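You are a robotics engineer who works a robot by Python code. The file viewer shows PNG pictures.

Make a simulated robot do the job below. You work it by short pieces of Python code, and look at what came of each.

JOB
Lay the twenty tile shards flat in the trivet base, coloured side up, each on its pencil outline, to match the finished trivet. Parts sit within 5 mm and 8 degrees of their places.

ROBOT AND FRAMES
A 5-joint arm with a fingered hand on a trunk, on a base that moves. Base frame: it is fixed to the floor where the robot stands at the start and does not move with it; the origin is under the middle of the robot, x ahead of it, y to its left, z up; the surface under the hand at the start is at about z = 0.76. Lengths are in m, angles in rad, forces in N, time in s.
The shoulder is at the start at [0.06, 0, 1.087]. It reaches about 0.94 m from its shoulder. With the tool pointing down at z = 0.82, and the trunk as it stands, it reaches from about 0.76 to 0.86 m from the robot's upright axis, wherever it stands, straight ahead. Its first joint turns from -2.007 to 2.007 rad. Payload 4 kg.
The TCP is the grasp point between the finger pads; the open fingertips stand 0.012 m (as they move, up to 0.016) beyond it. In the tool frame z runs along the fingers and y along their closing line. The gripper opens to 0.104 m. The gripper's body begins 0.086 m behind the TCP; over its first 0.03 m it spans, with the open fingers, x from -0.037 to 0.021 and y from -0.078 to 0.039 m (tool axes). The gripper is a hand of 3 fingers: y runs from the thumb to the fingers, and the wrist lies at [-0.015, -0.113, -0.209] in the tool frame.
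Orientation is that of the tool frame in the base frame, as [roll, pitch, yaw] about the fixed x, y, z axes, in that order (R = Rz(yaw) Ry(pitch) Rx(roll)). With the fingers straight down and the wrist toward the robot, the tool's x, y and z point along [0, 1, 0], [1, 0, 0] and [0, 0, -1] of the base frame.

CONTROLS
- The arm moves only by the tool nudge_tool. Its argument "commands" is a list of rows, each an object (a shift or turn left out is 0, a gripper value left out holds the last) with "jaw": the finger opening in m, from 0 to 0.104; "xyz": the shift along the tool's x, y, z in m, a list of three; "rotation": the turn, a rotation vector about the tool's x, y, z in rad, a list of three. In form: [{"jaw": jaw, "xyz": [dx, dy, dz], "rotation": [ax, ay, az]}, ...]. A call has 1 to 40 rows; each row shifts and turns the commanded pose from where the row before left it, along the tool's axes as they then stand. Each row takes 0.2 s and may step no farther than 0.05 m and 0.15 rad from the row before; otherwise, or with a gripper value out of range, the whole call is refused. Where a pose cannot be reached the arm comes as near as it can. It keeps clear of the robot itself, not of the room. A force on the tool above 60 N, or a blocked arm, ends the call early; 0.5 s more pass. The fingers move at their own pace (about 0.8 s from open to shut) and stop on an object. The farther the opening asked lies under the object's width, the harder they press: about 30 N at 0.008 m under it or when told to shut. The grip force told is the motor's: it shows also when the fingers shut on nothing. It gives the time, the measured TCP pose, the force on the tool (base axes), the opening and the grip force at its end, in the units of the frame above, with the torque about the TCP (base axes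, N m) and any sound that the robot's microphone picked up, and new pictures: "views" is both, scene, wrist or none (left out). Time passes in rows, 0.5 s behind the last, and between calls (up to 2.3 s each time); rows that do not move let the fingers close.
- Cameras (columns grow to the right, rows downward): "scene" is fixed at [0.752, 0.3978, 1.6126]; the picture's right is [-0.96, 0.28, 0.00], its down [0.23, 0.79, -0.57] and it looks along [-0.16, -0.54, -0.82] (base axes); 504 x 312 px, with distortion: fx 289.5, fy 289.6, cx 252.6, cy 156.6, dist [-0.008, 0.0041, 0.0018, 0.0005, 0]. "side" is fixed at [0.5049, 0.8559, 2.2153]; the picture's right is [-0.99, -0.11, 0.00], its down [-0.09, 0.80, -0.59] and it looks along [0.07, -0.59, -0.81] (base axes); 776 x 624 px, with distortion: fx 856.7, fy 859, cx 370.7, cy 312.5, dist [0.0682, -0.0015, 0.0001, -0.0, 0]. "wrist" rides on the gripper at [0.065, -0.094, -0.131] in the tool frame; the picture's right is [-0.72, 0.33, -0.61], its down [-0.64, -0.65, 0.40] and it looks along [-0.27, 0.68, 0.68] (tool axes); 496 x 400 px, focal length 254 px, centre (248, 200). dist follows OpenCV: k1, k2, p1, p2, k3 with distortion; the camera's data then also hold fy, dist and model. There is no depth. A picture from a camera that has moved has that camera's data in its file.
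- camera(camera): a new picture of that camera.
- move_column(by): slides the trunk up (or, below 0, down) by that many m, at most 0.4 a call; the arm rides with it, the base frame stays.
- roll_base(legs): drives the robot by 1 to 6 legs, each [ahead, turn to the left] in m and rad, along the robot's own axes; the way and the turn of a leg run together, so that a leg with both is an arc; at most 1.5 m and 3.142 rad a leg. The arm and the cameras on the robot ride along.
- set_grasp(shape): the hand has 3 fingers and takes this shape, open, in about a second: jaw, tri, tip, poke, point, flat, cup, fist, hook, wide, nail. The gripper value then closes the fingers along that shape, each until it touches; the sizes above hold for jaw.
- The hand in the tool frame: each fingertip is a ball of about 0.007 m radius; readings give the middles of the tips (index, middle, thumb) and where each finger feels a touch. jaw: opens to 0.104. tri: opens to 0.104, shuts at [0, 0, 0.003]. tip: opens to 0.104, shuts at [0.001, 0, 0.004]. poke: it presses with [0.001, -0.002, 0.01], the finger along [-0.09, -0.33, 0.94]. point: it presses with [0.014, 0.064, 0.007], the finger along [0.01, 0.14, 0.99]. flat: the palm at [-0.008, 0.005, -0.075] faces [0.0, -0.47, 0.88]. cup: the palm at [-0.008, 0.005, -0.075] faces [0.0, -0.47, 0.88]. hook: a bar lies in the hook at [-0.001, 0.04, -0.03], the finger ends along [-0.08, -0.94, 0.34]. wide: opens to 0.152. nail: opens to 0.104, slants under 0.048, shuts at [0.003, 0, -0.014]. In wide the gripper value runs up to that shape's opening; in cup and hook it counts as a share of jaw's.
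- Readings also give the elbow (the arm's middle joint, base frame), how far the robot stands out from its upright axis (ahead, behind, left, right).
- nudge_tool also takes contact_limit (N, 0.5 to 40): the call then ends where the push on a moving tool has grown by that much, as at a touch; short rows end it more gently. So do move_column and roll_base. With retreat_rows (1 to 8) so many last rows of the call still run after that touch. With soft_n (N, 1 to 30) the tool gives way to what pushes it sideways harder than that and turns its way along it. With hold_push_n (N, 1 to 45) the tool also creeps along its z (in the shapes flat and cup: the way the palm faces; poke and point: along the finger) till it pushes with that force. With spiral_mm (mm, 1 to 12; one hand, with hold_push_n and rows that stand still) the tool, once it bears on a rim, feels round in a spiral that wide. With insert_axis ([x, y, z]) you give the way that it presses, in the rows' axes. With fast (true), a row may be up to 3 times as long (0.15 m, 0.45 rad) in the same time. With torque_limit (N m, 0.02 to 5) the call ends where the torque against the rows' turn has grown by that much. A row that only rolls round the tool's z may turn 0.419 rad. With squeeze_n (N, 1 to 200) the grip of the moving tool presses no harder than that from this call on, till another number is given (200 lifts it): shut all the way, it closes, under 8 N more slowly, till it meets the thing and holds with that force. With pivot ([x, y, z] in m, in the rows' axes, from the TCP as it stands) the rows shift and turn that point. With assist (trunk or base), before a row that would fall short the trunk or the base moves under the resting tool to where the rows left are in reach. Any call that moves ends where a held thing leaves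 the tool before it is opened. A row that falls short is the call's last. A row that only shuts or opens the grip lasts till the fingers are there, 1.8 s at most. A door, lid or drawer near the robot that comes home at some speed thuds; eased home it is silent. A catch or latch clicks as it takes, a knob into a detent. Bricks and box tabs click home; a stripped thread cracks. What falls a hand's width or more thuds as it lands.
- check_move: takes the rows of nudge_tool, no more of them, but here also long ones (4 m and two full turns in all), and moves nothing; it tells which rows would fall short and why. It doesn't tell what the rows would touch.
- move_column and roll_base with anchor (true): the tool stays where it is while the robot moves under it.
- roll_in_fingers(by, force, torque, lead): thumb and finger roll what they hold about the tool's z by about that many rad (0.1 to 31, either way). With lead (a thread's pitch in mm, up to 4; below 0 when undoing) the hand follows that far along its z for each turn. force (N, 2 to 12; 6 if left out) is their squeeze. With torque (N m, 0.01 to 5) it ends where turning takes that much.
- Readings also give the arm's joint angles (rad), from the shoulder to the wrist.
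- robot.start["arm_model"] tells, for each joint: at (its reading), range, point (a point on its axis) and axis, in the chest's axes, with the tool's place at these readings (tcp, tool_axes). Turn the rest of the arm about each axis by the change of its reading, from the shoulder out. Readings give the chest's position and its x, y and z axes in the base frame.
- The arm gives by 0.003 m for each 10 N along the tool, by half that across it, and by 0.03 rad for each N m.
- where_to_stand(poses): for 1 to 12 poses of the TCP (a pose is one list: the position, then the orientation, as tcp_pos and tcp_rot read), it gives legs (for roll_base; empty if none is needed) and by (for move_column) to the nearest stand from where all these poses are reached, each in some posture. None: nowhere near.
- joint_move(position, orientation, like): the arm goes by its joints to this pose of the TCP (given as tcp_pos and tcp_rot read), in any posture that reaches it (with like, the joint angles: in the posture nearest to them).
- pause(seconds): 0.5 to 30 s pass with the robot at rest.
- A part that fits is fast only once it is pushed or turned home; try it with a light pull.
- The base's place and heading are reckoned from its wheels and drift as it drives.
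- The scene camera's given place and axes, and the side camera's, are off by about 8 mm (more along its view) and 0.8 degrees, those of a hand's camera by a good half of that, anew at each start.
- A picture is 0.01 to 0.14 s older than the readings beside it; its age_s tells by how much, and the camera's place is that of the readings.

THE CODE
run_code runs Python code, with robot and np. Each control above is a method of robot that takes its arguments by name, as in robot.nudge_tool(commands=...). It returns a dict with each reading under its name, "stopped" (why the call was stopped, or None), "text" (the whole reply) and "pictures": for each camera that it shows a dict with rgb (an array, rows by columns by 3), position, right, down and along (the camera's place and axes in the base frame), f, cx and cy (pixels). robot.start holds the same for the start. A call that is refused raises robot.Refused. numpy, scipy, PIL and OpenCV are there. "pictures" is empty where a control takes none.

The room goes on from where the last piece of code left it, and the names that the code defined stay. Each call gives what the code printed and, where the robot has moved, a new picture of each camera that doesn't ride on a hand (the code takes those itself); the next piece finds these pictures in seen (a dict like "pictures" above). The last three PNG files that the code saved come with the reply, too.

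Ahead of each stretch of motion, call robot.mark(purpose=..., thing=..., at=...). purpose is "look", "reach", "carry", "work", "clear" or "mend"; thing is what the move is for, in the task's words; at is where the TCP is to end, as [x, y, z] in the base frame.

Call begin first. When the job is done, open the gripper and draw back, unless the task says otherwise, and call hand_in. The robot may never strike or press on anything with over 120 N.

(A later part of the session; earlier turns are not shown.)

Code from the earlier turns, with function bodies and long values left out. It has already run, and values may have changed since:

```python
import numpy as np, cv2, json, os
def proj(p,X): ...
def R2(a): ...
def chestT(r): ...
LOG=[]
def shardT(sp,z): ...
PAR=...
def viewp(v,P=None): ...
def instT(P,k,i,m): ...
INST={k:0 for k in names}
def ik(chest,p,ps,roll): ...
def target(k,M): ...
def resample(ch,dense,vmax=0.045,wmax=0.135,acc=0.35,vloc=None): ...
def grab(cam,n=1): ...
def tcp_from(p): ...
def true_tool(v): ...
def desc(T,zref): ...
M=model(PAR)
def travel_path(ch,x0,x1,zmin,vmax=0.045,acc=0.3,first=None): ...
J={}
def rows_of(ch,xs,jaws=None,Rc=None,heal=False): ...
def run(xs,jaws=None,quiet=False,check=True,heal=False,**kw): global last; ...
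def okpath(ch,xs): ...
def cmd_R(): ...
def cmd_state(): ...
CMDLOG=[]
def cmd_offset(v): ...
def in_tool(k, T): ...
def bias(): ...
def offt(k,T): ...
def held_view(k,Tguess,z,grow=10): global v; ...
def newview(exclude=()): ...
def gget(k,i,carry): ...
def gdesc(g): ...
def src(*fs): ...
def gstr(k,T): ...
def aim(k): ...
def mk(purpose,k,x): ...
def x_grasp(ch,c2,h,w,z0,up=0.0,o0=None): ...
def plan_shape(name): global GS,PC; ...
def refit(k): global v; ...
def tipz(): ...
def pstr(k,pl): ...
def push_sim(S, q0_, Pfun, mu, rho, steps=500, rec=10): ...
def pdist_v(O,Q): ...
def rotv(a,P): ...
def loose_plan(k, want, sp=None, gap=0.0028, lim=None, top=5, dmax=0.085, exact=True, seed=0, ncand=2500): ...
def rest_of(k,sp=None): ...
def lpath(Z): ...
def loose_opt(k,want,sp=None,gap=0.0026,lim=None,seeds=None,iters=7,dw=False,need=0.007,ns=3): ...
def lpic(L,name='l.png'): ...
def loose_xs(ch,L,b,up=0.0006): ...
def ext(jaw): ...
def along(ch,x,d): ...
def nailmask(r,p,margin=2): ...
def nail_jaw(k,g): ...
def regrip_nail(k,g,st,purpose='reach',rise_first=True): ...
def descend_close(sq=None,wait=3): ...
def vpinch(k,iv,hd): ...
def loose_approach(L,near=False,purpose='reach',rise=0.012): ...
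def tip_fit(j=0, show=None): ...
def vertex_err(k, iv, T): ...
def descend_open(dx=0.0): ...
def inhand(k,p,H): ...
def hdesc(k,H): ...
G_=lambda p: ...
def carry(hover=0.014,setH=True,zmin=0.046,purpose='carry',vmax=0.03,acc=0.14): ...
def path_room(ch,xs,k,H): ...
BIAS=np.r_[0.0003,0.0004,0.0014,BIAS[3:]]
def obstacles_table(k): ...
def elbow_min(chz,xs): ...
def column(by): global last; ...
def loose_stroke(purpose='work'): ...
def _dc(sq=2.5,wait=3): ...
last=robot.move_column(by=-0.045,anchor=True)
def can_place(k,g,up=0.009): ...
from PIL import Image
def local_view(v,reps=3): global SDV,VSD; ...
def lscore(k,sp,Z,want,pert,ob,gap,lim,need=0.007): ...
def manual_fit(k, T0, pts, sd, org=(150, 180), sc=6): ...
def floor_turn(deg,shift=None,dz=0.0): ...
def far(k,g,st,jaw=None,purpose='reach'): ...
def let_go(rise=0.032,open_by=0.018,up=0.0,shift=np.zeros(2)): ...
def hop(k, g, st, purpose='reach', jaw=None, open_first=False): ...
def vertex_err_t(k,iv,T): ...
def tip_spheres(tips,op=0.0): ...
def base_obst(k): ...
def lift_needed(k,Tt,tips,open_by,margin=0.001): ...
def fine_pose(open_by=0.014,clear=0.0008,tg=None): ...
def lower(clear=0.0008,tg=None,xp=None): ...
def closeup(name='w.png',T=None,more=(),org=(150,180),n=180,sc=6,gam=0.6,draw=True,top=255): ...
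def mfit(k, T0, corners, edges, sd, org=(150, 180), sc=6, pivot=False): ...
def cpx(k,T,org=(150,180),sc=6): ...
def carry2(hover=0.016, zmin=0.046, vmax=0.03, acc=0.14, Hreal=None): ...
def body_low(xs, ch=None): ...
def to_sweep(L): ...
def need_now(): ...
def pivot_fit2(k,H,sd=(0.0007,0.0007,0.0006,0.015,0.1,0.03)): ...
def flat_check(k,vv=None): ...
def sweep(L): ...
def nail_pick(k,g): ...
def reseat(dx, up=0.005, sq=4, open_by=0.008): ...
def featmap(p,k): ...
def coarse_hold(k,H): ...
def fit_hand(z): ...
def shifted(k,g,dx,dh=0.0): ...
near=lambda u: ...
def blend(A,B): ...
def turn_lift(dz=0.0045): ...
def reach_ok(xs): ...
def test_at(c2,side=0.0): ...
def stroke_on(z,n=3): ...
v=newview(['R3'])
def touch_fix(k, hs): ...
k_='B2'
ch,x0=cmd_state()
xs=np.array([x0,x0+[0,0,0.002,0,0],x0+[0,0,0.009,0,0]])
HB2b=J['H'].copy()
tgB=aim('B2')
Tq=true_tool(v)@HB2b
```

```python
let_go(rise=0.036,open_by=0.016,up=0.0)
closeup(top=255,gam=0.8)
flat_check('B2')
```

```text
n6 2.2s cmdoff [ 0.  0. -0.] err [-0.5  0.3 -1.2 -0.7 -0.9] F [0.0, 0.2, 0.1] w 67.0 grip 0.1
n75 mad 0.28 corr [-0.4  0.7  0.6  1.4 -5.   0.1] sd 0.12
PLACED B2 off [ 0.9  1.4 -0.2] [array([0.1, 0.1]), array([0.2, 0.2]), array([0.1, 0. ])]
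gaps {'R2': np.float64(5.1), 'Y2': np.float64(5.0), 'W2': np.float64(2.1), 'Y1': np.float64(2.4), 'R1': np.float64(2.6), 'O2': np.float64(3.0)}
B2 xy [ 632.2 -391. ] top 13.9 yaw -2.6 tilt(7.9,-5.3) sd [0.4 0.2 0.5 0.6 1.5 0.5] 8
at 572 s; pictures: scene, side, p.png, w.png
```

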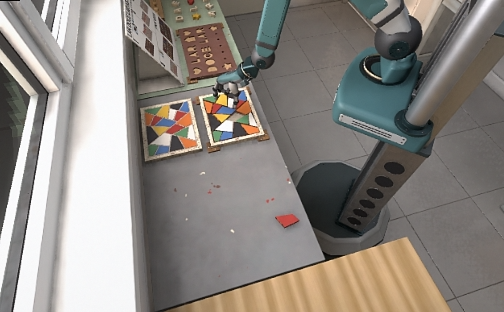

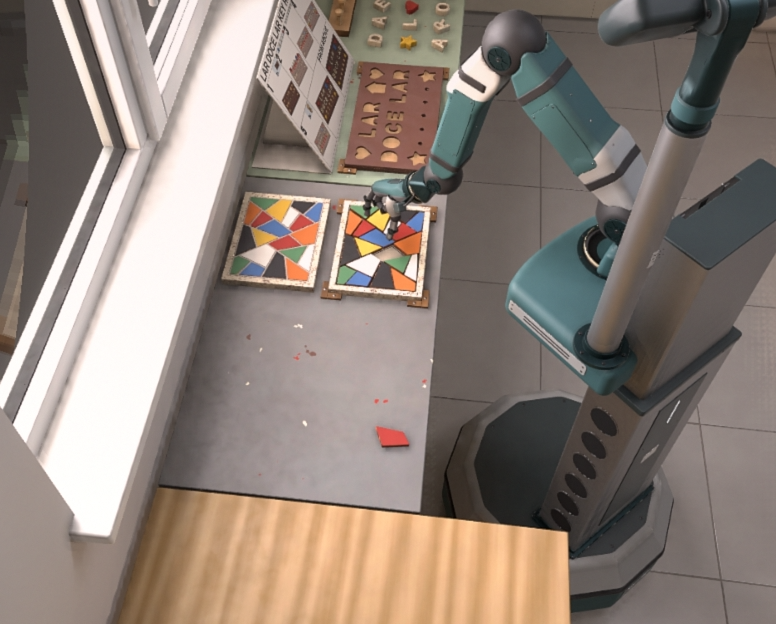

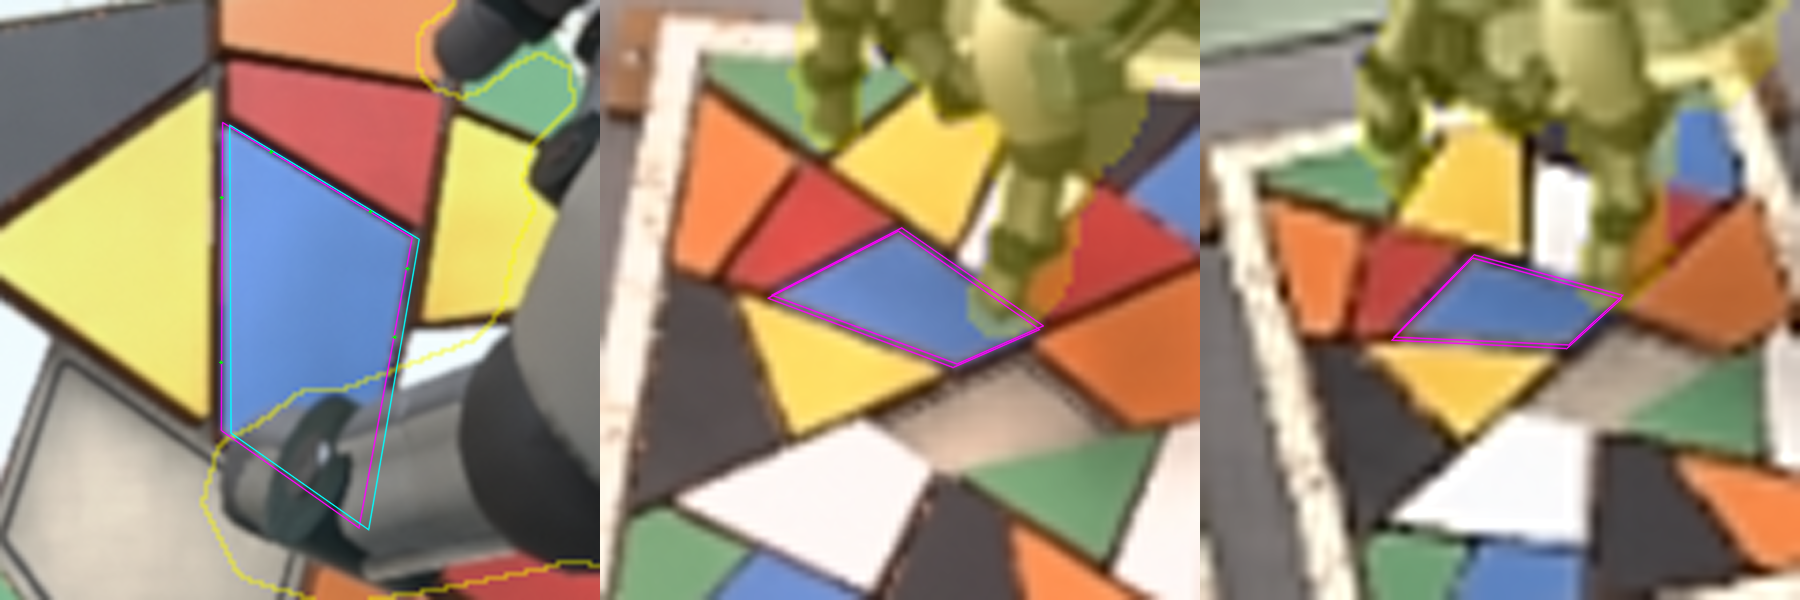

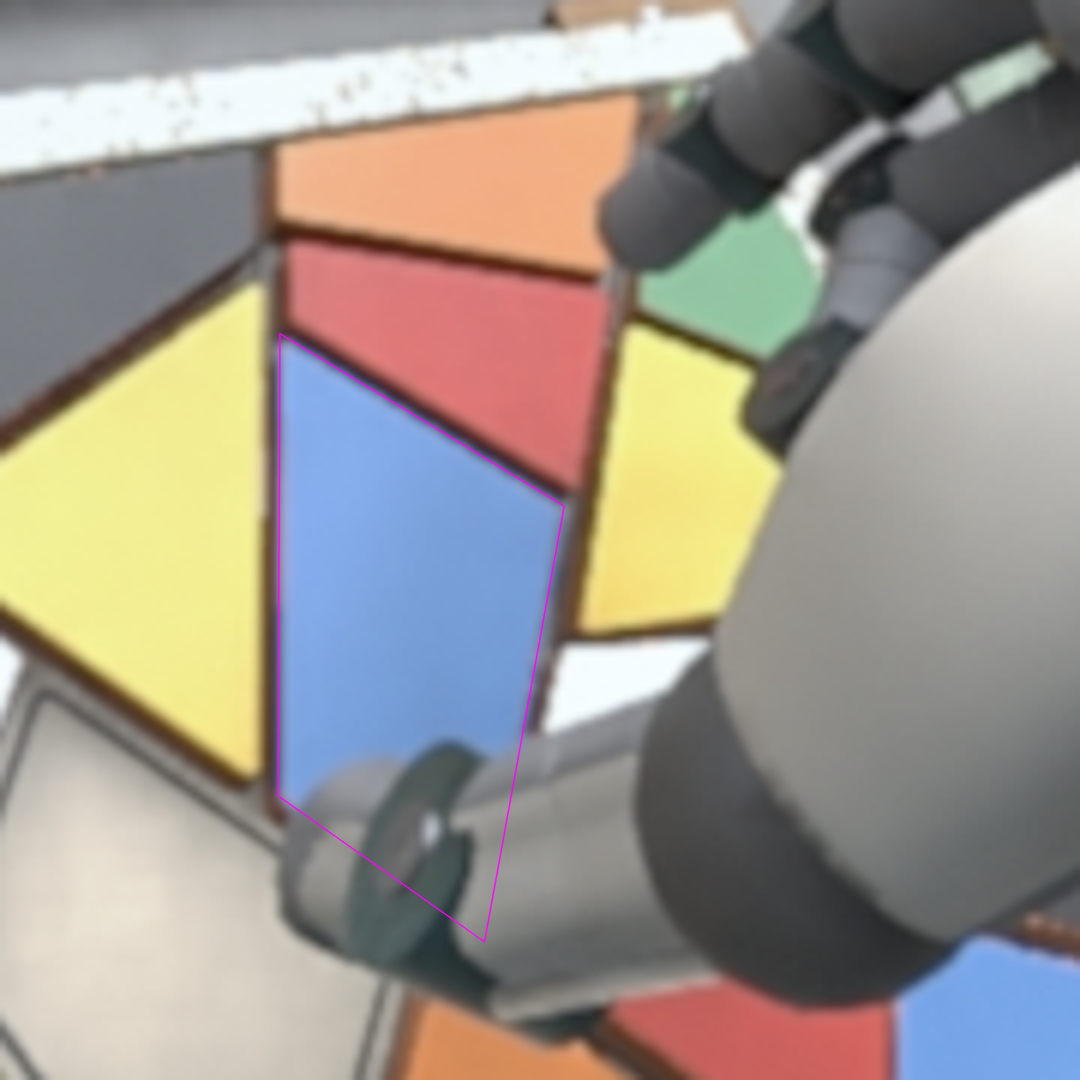

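```python
print(rest_of('R3'))
LGOAL=lambda E: 200*np.maximum(0,0.56-E[...,0])
LL=loose_opt('R3',-100,ns=4,iters=9,need=0.009,lim=(-46,45)); LGOAL=None; lpic(LL)
ch,x0=cmd_state(); xs_=loose_xs(ch,LL,np.zeros(5)); print(body_low(xs_),LL['end'])
chH=ch.copy(); chH[2,3]=1.297
print('sweep',[ik(chH,x[:3],x[3],x[4])[2] for x in xs_[::8]],[ik(chH,x[:3],x[3],x[4])[0].round(2) for x in xs_[::20]])
plan_shape('nail'); gR=gget('R3',151,True); tg=target('R3',M); x=x_grasp(chH,tg[:2]+R2(tg[2])@gR['mid'],gR['h']+tg[2],gR['w'],M['zf'],0.009); print('place',ik(chH,x[:3],x[3],x[4])[0].round(2),ik(chH,x[:3],x[3],x[4])[2]); plan_shape('tip')
```

```text
-94.35359366303541
  sc 19.5 psi0 33 hand turn -79 w 40 -> got -71 (-72..-70) shift [12.  4.] room 23.6 corner 0.0
  sc 19.5 psi0 33 hand turn -79 w 40 -> got -71 (-73..-70) shift [13.  7.] room 23.5 corner 0.0
  sc 19.6 psi0 33 hand turn -79 w 40 -> got -71 (-72..-70) shift [12.  1.] room 23.6 corner 0.0
  sc 19.6 psi0 33 hand turn -79 w 40 -> got -72 (-73..-70) shift [15. 12.] room 23.6 corner 0.0
BEST sc 18.1 psi 44>-46 w 35+0 push [-12. -11.] -> got -85 sd 1.2 (-89..-83) shift [12.  5.] room 23.5 corner 4.0 gap 2.7
(np.float64(13.0), array([0.575, 0.058, 0.791])) [0.56425811 0.09040642 1.16857091]
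sweep [np.True_, np.True_, np.True_, np.True_, np.True_, np.True_] [array([-1.47,  1.47,  1.95, -1.18, -0.98]), array([-1.38,  1.35,  1.85, -0.7 ,  0.15]), array([-1.31,  1.51,  1.88, -1.14,  0.96])]
place [-0.32  1.43  1.92 -1.    0.72] True
at 572 s; pictures: scene, side, l.png
```

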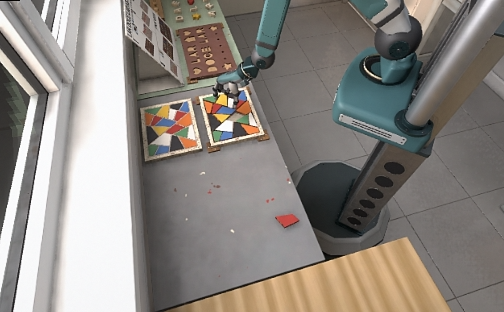

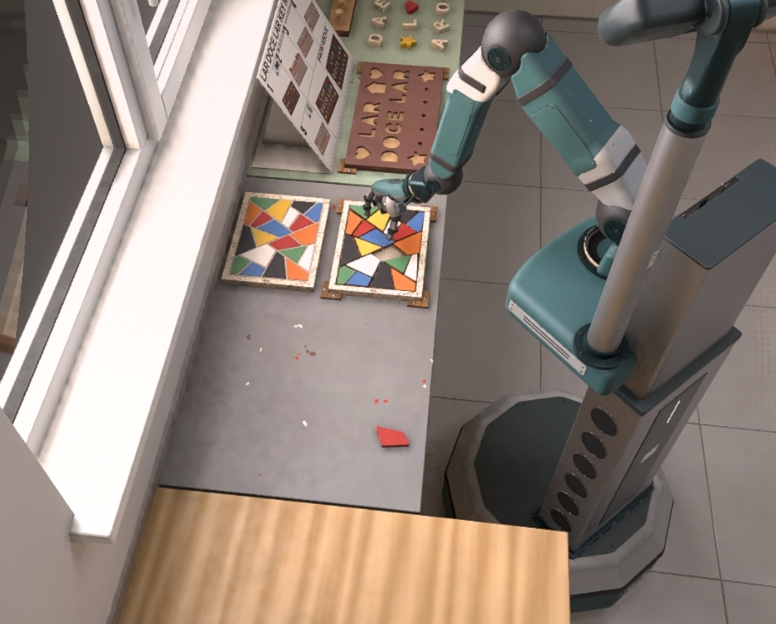

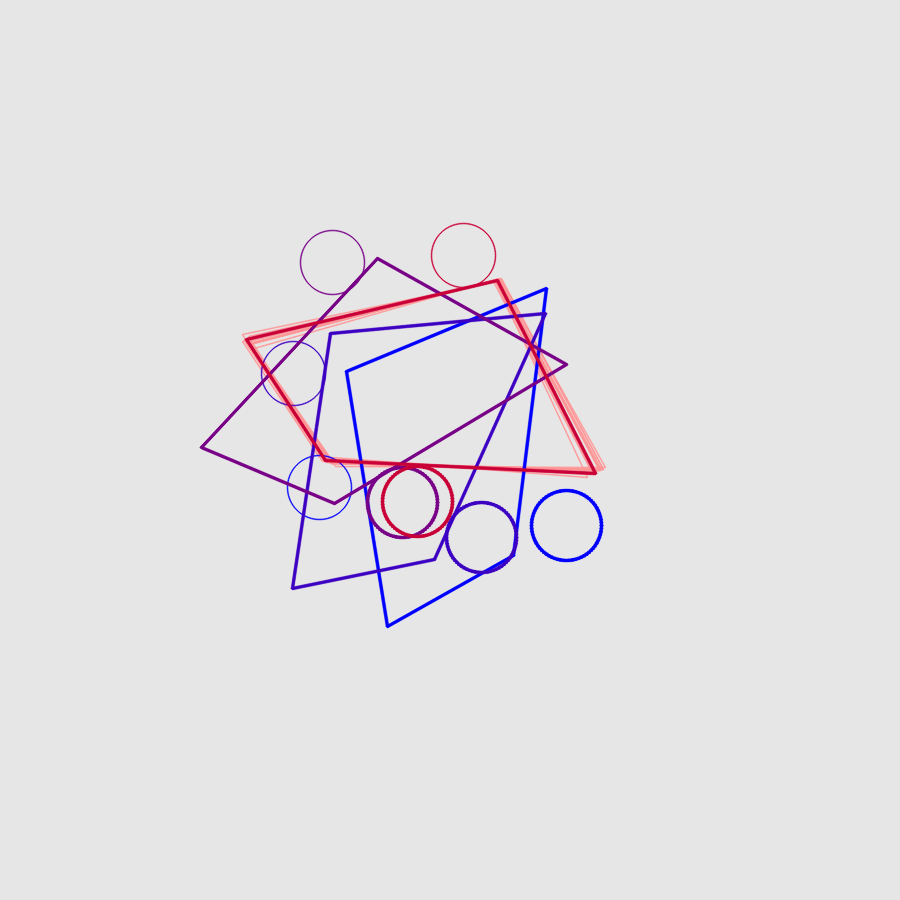

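```python
LGOAL=lambda E: 200*np.maximum(0,0.565-E[...,0])
LL=loose_opt('R3',-78,ns=4,iters=9,need=0.012,lim=(-43,45)); LGOAL=None; lpic(LL)
ch,x0=cmd_state(); xs_=loose_xs(ch,LL,np.zeros(5)); print(body_low(xs_),LL['end'])
for i,(xs,r) in enumerate(LOG):
    if i and abs(chestT(r)[2,3]-chestT(LOG[i-1][1])[2,3])>0.02: print(i,round(chestT(LOG[i-1][1])[2,3],3),round(chestT(r)[2,3],3),round(r['time_s']-LOG[i-1][1]['time_s'],1),LOG[i-1][1]['tcp_pos'],r['tcp_pos'])
```

```text
sc 17.0 psi0 33 hand turn -76 w 40 -> got -68 (-70..-67) shift [13.  7.] room 23.5 corner 0.0
  sc 17.0 psi0 33 hand turn -76 w 40 -> got -68 (-69..-67) shift [11.  4.] room 23.6 corner 0.0
  sc 17.1 psi0 33 hand turn -76 w 40 -> got -69 (-70..-67) shift [14. 12.] room 23.6 corner 0.0
  sc 17.1 psi0 33 hand turn -76 w 40 -> got -68 (-69..-67) shift [11.  1.] room 23.6 corner 0.0
BEST sc 7.2 psi 44>-43 w 36+0 push [-5. -2.] -> got -78 sd 0.8 (-79..-76) shift [22.  3.] room 23.5 corner 3.4 gap 2.9
(np.float64(15.7), array([0.583, 0.057, 0.794])) [0.57371438 0.08883581 1.28926064]
3 1.207 1.297 3.4 [0.5508, -0.1008, 0.8597] [0.5376, 0.0123, 0.8003]
83 1.297 1.186 1.9 [0.8485, 0.1702, 0.9084] [0.8489, 0.1699, 0.796]
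88 1.186 1.144 1.4 [0.8753, 0.167, 0.7664] [0.8748, 0.1675, 0.766]
at 572 s; pictures: l.png
```

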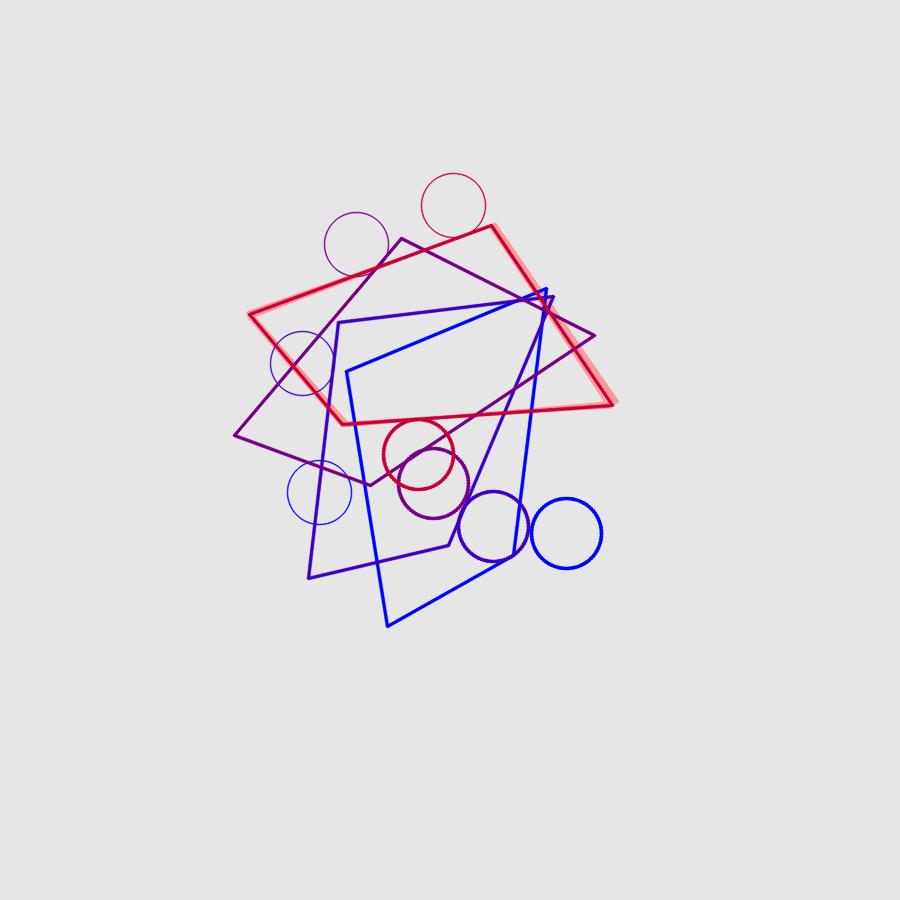

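```python
ch,x0=cmd_state(); mk('reach','R3',loose_xs(ch,LL,BIAS)[0]); t0=last['time_s']
last=robot.move_column(by=float(1.297-ch[2,3]),anchor=True); LOG.append(([x0],last))
print(round(last['time_s']-t0,1),last['stopped'],last['tcp_pos'],x0[:3].round(4),chestT(last)[:3,3]); print(last['text'][-500:])
v=newview(); print(v['q'],(cmd_offset(v)*1e3).round(1))
flat_check('B2')
```

```text
2.6 None [0.6288, -0.3926, 0.8264] [ 0.6299 -0.3928  0.8278] [ 0.1403 -0.1391  1.1515]
rtips: [[0.0004, 0.0398, 0.0039], [-0.009, -0.0037, -0.0482], [0.0002, -0.0417, 0.0039]]
joint angles: [-0.286, 0.782, 0.0, 2.192, 0.0, -0.536, 0.431]
elbow: [0.4149, -0.3096, 1.3629]
out of reach, approached as far as the arm can: row 1
trunk travel left (down, up): [-0.665, 0.325]
robot x, y, heading: [0.1378, -0.1389, -0.783]
stands out: [0.582, 0.286, 0.326, 0.326]
chest position: [0.1403, -0.1391, 1.1515]
chest axes: [[0.7085, -0.7057, 0.0], [0.7057, 0.7085, -0.0001], [0.0001, 0.0001, 1.0]]
n81 mad 0.27 corr [ 0.7  0.7  0.1  1.  -2.7 -1.9] sd 0.12 [ 0.2 -0.6  1.4 -1.2  1.8]
B2 xy [ 632.5 -391.6] top 13.1 yaw -2.6 tilt(8.2,-5.9) sd [0.5 0.3 0.5 0.6 1.5 0.5] 8
at 574 s; pictures: scene, side
```

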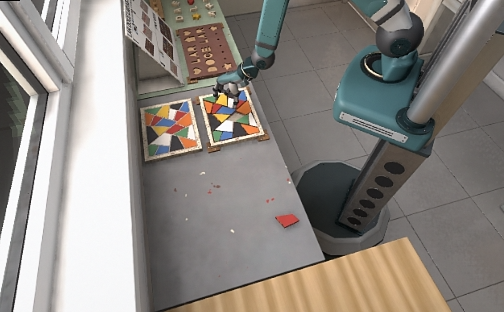

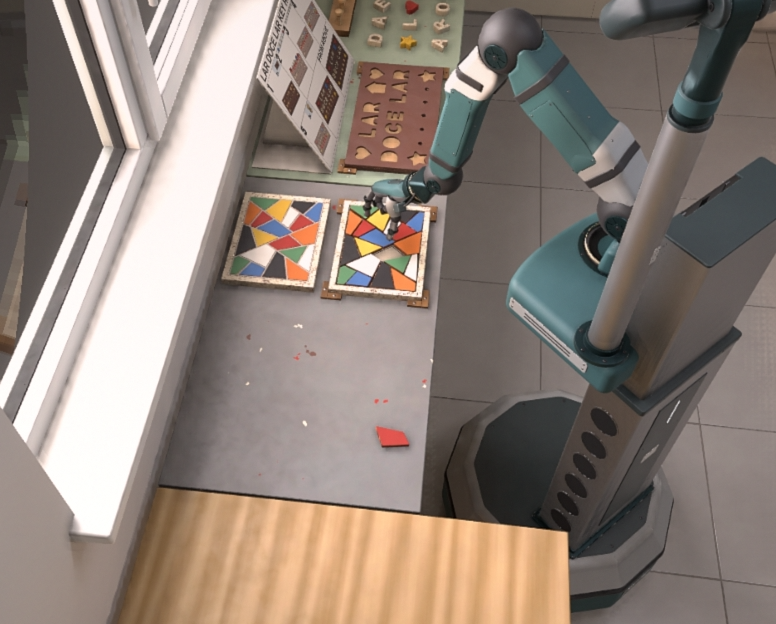

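```python
print(last['text']); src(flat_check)
p=grab('side',8); U=proj(p,np.array([[0.625,-0.38,M['zf']+0.008]]))[0].astype(int)
c_=p['rgb'][U[1]-35:U[1]+35,U[0]-50:U[0]+50]; Image.fromarray(np.clip(c_,0,255).astype(np.uint8)).resize((1400,980),Image.BICUBIC).save('z.png')
```

```text
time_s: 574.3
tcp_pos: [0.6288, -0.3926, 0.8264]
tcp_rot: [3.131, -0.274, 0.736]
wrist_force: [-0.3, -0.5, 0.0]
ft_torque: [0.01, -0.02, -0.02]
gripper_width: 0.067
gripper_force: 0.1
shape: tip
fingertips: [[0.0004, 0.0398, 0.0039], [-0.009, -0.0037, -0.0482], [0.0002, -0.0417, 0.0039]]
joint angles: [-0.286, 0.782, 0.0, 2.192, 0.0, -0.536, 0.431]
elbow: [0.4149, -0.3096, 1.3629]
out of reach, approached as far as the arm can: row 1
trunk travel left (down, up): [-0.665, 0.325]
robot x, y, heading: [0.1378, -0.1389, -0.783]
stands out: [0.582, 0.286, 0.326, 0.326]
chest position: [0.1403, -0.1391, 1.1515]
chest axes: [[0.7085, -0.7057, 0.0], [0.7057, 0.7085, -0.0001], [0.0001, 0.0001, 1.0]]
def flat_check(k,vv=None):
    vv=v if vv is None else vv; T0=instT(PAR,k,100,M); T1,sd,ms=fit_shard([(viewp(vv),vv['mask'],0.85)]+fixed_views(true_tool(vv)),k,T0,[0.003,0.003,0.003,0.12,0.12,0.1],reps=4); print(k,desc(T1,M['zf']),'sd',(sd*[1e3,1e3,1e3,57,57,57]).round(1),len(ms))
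at 574 s; pictures: z.png
```

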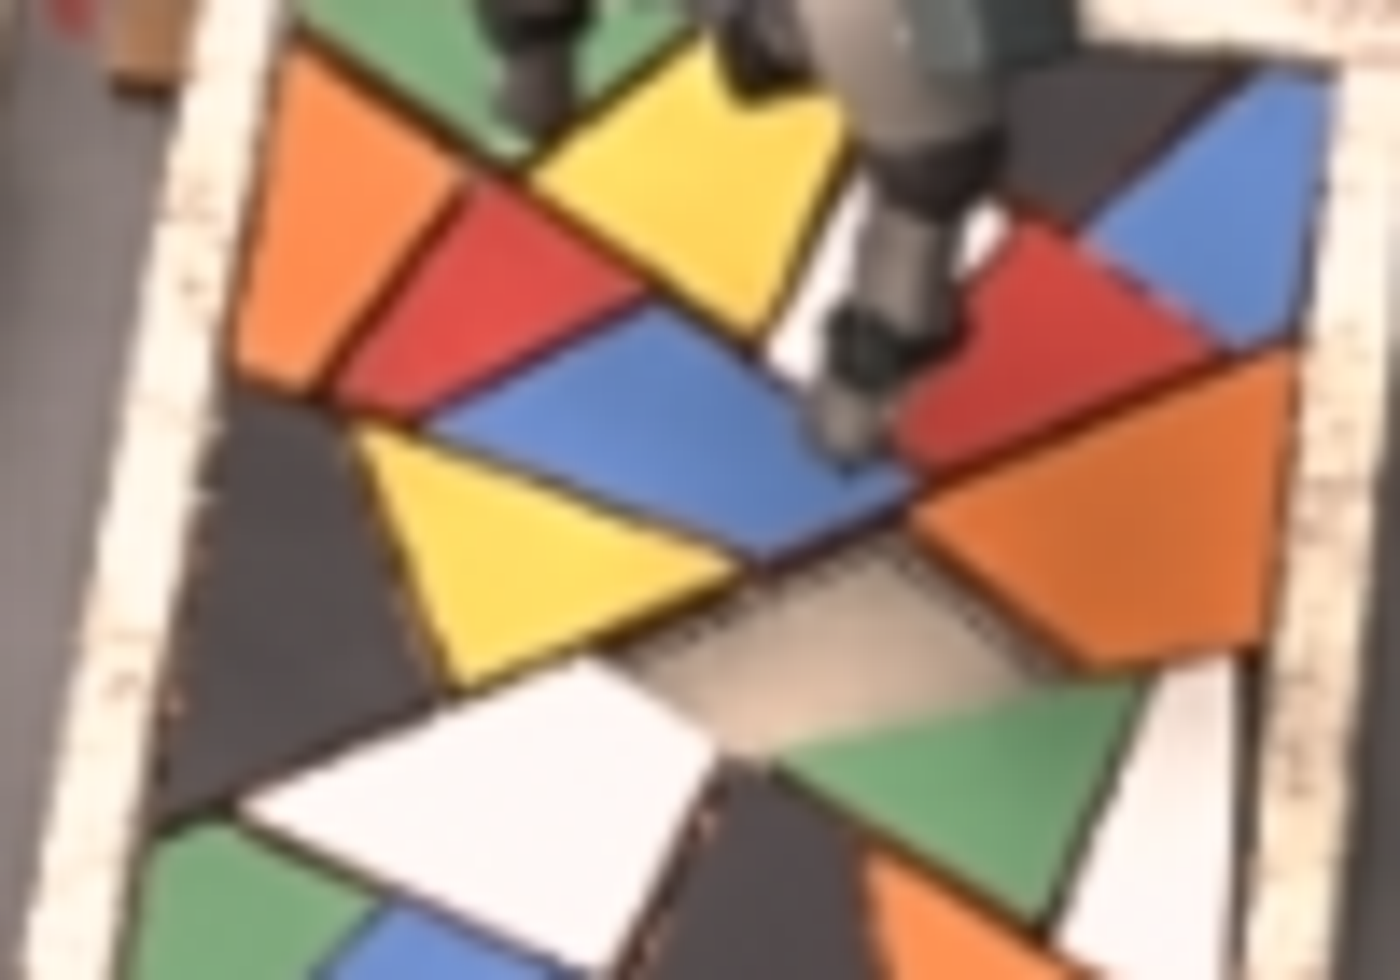

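```python
ch,x0=cmd_state(); mk('reach','R3',loose_xs(ch,LL,BIAS)[0]); column(1.297-ch[2,3])
ch,x0=cmd_state(); print(x0.round(4)); xg=loose_xs(ch,LL,BIAS); x1=xg[0]+[0,0,0.012,0,0]
xs=travel_path(ch,x0,x1,M['zt']+0.052); print(len(xs),(xs[:,:3]*1e3).round(0).tolist())
print(robot.check_move(commands=rows_of(ch,np.r_[xs,xg[::4]],None,cmd_R(),True))['text'][:200])
```

```text
column 2.3s [ 0.1392 -0.1394  1.2986] [0.63, -0.393, 0.9716] None
[ 0.6293 -0.3922  0.9723  2.4381  0.4308]
24 [[629.0, -392.0, 972.0], [629.0, -379.0, 975.0], [629.0, -358.0, 975.0], [627.0, -332.0, 976.0], [625.0, -306.0, 976.0], [622.0, -280.0, 976.0], [619.0, -254.0, 976.0], [615.0, -229.0, 975.0], [611.0, -204.0, 975.0], [607.0, -179.0, 974.0], [603.0, -154.0, 973.0], [598.0, -130.0, 972.0], [593.0, -105.0, 971.0], [587.0, -81.0, 969.0], [582.0, -56.0, 967.0], [575.0, -32.0, 963.0], [569.0, -7.0, 959.0], [562.0, 17.0, 952.0], [554.0, 42.0, 940.0], [545.0, 69.0, 917.0], [540.0, 84.0, 877.0], [538.0, 88.0, 835.0], [538.0, 88.0, 803.0], [538.0, 88.0, 786.0]]
every row is in reach
fingertips at the last pose, as now bent (base frame): [[0.617, 0.084, 0.77], [0.569, 0.053, 0.809], [0.537, 0.094, 0.773]]
at 577 s; pictures: scene, side
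```

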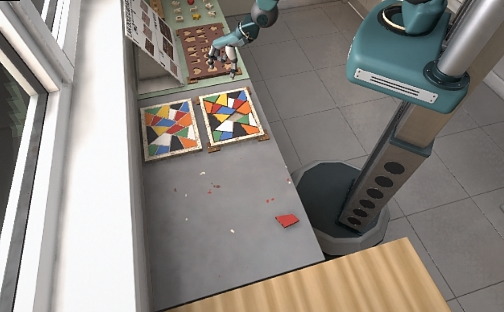

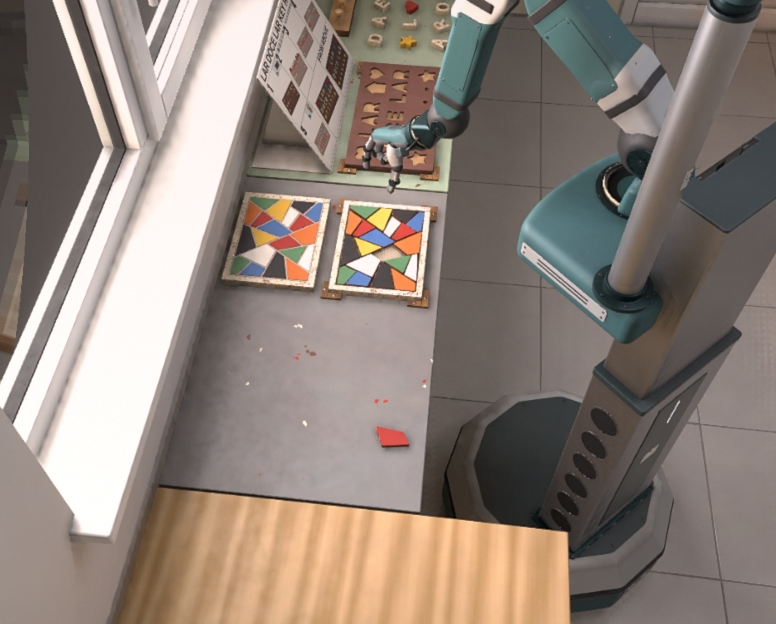

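```python
v=newview(); print(v['q'],(cmd_offset(v)*1e3).round(1))
p=viewp(v); Image.fromarray(np.clip(p['rgb'],0,255).astype(np.uint8)).resize((1488,1200),Image.BICUBIC).save('z.png')
flat_check('B2'); flat_check('K1'); flat_check('G2'); flat_check('O3')
```

```text
n88 mad 0.26 corr [ 1.2  0.2  1.3 -2.4 -3.3  2.3] sd 0.34 [-0.4  0.3  2.7 -2.8  1.4]
B2 xy [ 631.3 -391.3] top 12.1 yaw 1.2 tilt(-3.6,-3.6) sd [0.1 0.1 0.4 0.7 0.9 0.3] 10
K1 xy [ 689.5 -352.2] top 10.3 yaw 1.0 tilt(-11.7,-5.9) sd [0.4 0.6 1.5 1.5 4.9 0.3] 5
G2 xy [ 671.9 -472.1] top 10.1 yaw -0.7 tilt(1.7,2.2) sd [0.2 0.3 0.5 0.8 1.4 0.7] 8
O3 xy [ 566.  -279.5] top 10.2 yaw 1.2 tilt(-1.4,6.7) sd [0.4 1.6 1.8 1.9 3.  1.4] 6
at 577 s; pictures: z.png
```

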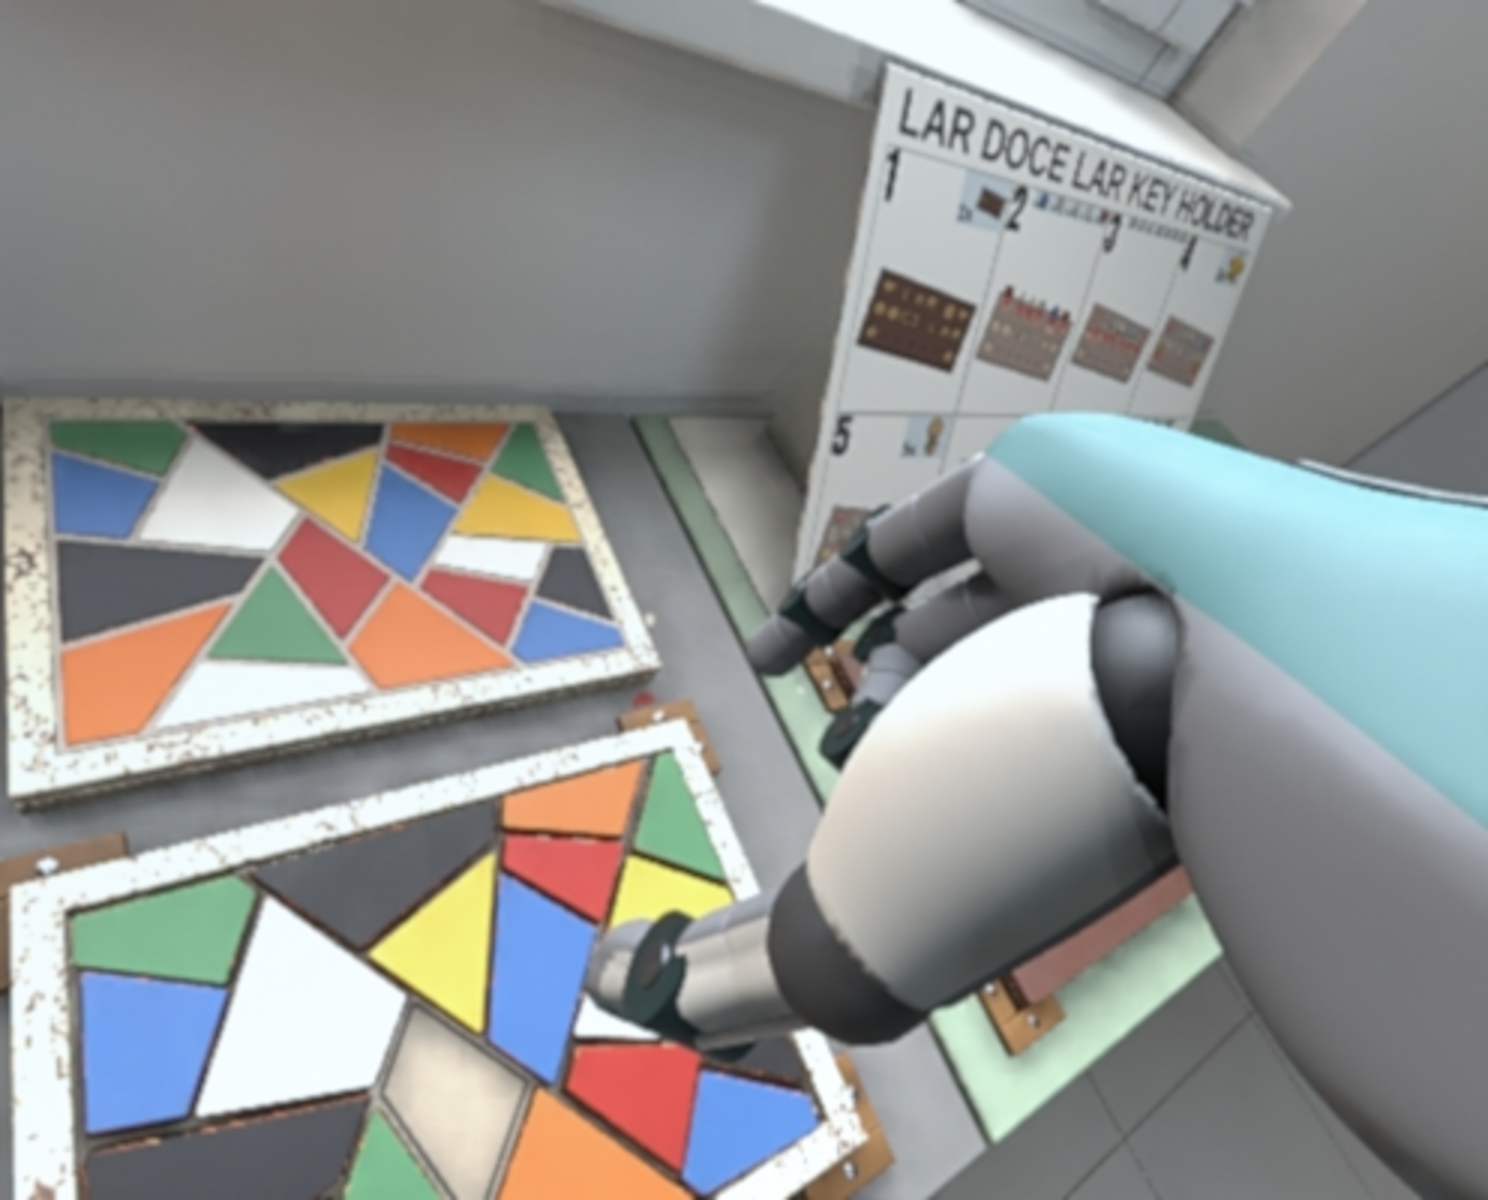

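```python
VHI=v; CMDLOG.pop()
ch,x0=cmd_state(); xg=loose_xs(ch,LL,BIAS)[0]; x1=xg+[0,0,0.012,0,0]
from scipy.special import comb
t=np.linspace(0,1,120)[:,None]; ctrl=np.array([x0[:3],x0[:3]*0.6+x1[:3]*0.4+[0.015,0,0],np.r_[x1[:2]+[0.004,-0.01],x1[2]+0.06],np.r_[x1[:2],x1[2]+0.03],x1[:3]])
B_=sum(comb(4,i)*t**i*(1-t)**(4-i)*ctrl[i] for i in range(5)); w_=np.clip(t/0.85,0,1); w_=w_*w_*(3-2*w_)
xs=resample(ch,np.hstack([B_,x0[3:]*(1-w_)+x1[3:]*w_]),vmax=0.045,acc=0.3); assert okpath(ch,xs); print(len(xs),(xs[:,2]*1e3).round(0))
mk('reach','R3',xg); run(xs,[None,LL['z'][3]-0.0145]+[None]*(len(xs)-2),heal=True,squeeze_n=200); J.clear(); J.update(k='R3',L=LL); refit('R3')
closeup(top=255,gam=0.8); print((bias()*1e3).round(1))
```

```text
22 [972. 966. 956. 942. 930. 920. 911. 903. 896. 889. 882. 875. 869. 863.
 856. 850. 843. 836. 828. 818. 801. 786.]
  n21 4.8s cmdoff [-0. -0.  0.] err [ 0.6  0.6 -1.4 -2.7 -1.2] F [-0.4, -0.2, 0.5] w 36.1 grip 0.0
no landmarks cmd-seen [-0.6  0.3  0.8  1.   4. ] shard moved [ 0.5  1.1 -0.2] [array([ 0. , -0.1]), array([0.1, 0.2]), array([-0. , -0.1]), array([0. , 0.1])]
[-0.2  0.1  0.9  0.1  4. ]
at 581 s; pictures: scene, side, w.png
```

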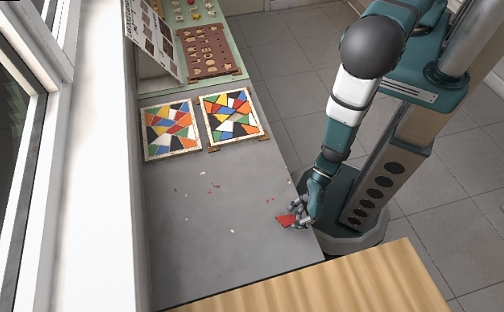

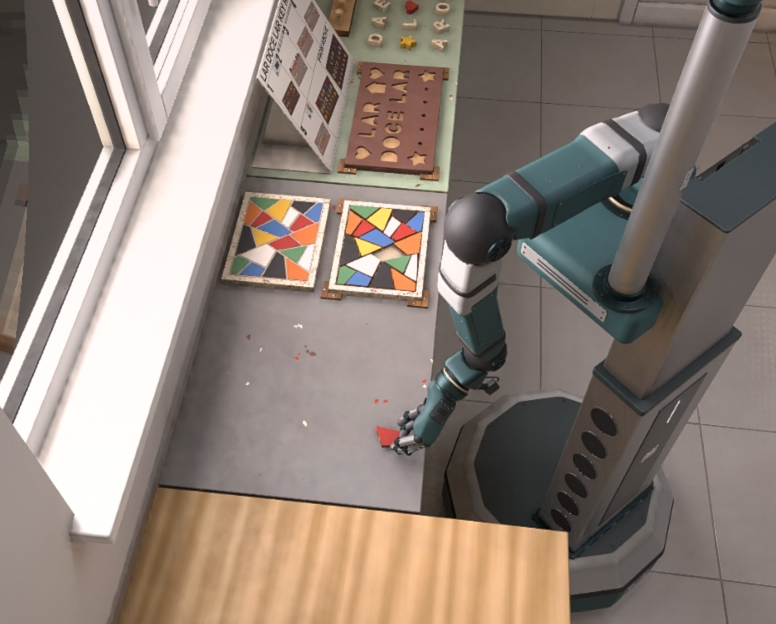

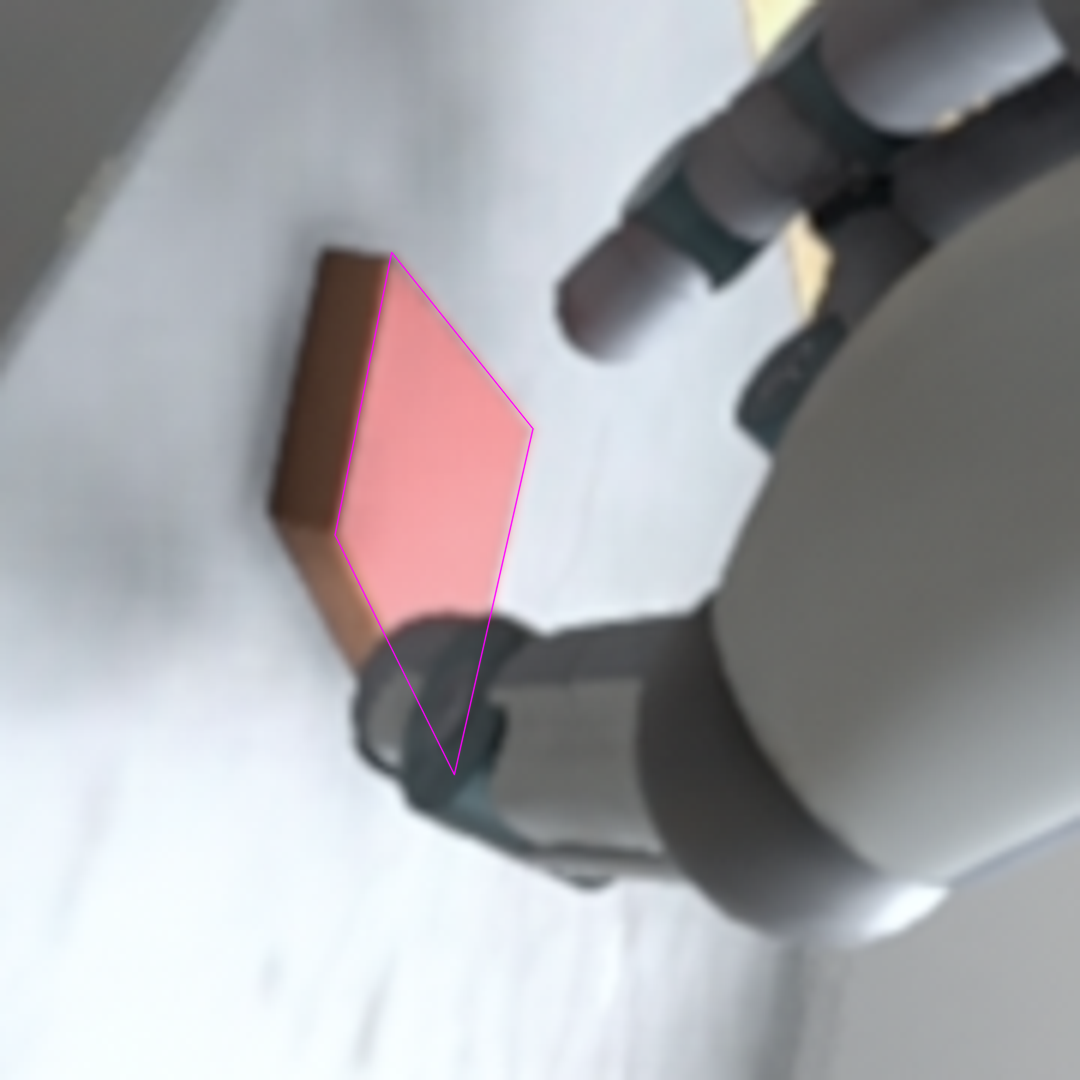

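```python
CMDLOG[-1]=(CMDLOG[-1][0],CMDLOG[-1][1],CMDLOG[-1][2]+[0,0,0.0005,0,0])
loose_stroke()
closeup(top=255,gam=0.8)
```

```text
n21 4.7s cmdoff [ 0. -0.  0.] err [ 0.  -0.2 -0.2 -0.8 -0.2] F [0.0, 0.3, 1.4] w 36.2 grip 0.0
no landmarks balls [ 8.6 10.3] cmd-seen [ 0.3 -1.   1.1  0.1  0.1]
expect xy [574.2  89.9] top 8.0 yaw 73.9 tilt(0.0,0.0)
found  xy [574.7  86.5] top 8.0 yaw 79.8 tilt(0.0,-0.0) [array([-0.2, -0.4]), array([-0.7, -0.8]), array([ 0., -0.])]
rest -22.8
at 586 s; pictures: scene, side, w.png
```

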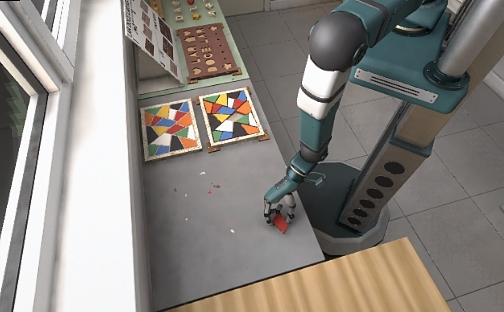

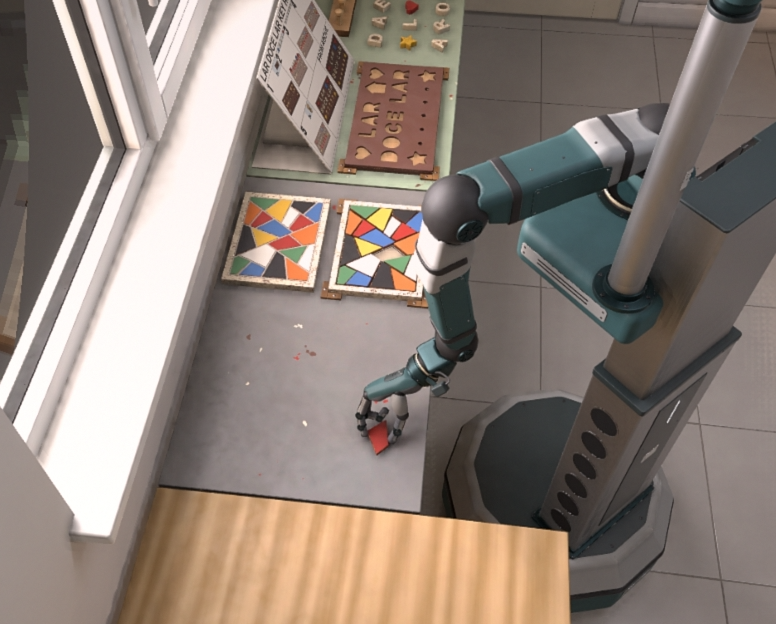

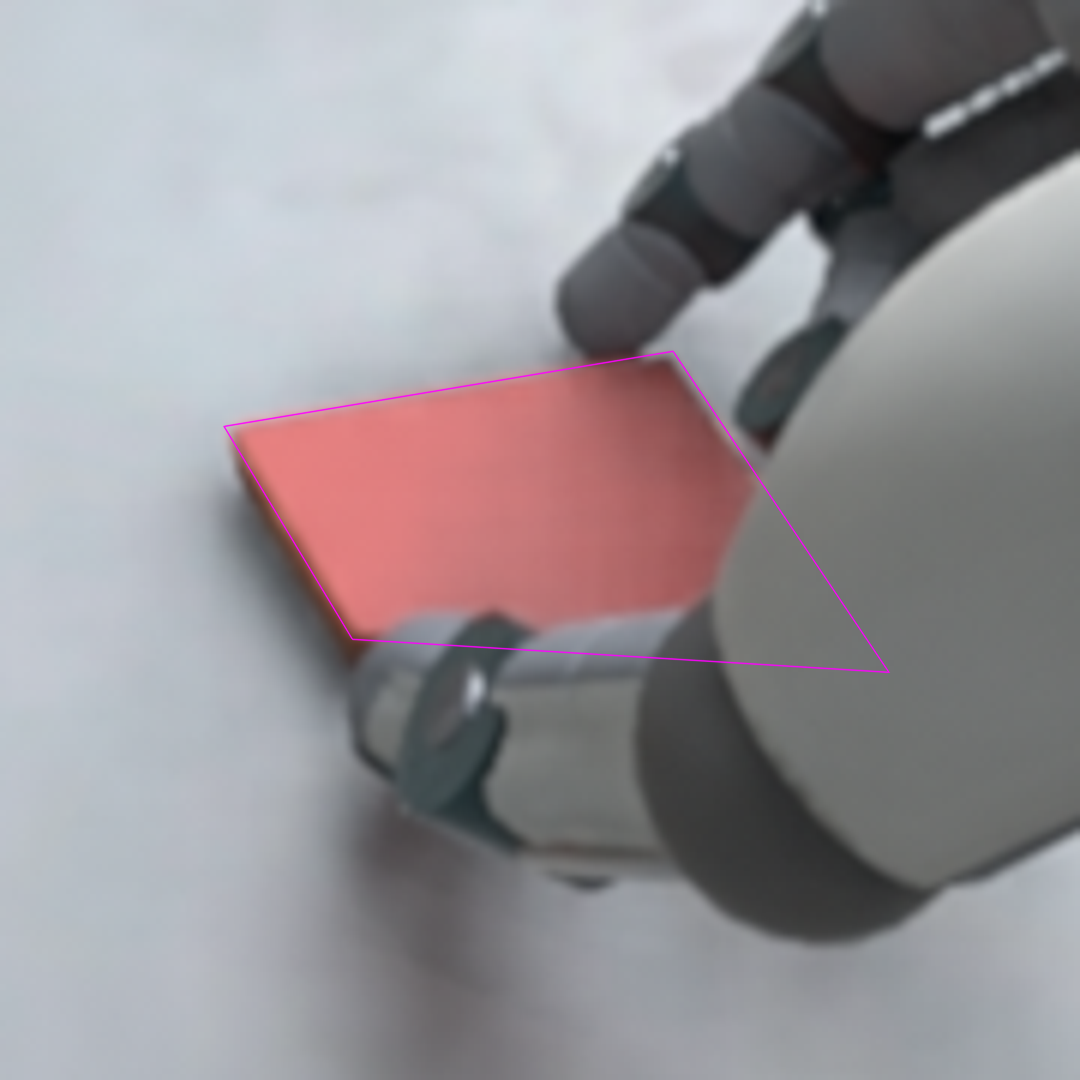

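```python
CMDLOG.pop()
plan_shape('nail'); gR=shifted('R3',gget('R3',150,True),-0.0006); print(gdesc(gR)); plan_shape('tip')
nail_pick('R3',gR)
closeup(top=255,gam=0.8); print((bias()*1e3).round(1))
```

```text
slant [  6. -10.] w 33 off -0.4 corner 16.6
regrip slant [  6. -10.] w 33 off -0.4 corner 16.6 jaw 41 psi -15 nail room 139.2
  n2 0.9s cmdoff [-0. -0.  0.] err [ 1.6  0.6 -0.9 -0.5 -0.3] F [0.2, -0.4, 0.1] w 36.0 grip 0.0
  shape nail 0.9s w 93 None
  n6 2.9s cmdoff [-0.  0. -0.] err [ 0.9  0.1  0.4 -1.5  0.3] F [0.0, -0.9, -0.5] w 41.9 grip 0.0
no landmarks cmd-seen [-0.3 -0.9 -0.4 -0.2  1.2] shard moved [0.9 1.2 0.6] [array([0.1, 0. ]), array([-0. , -0.1]), array([ 0., -0.]), array([-0.4,  0. ])]
[-0.1 -0.6  0.3 -0.5  2.4]
at 591 s; pictures: scene, side, w.png
```

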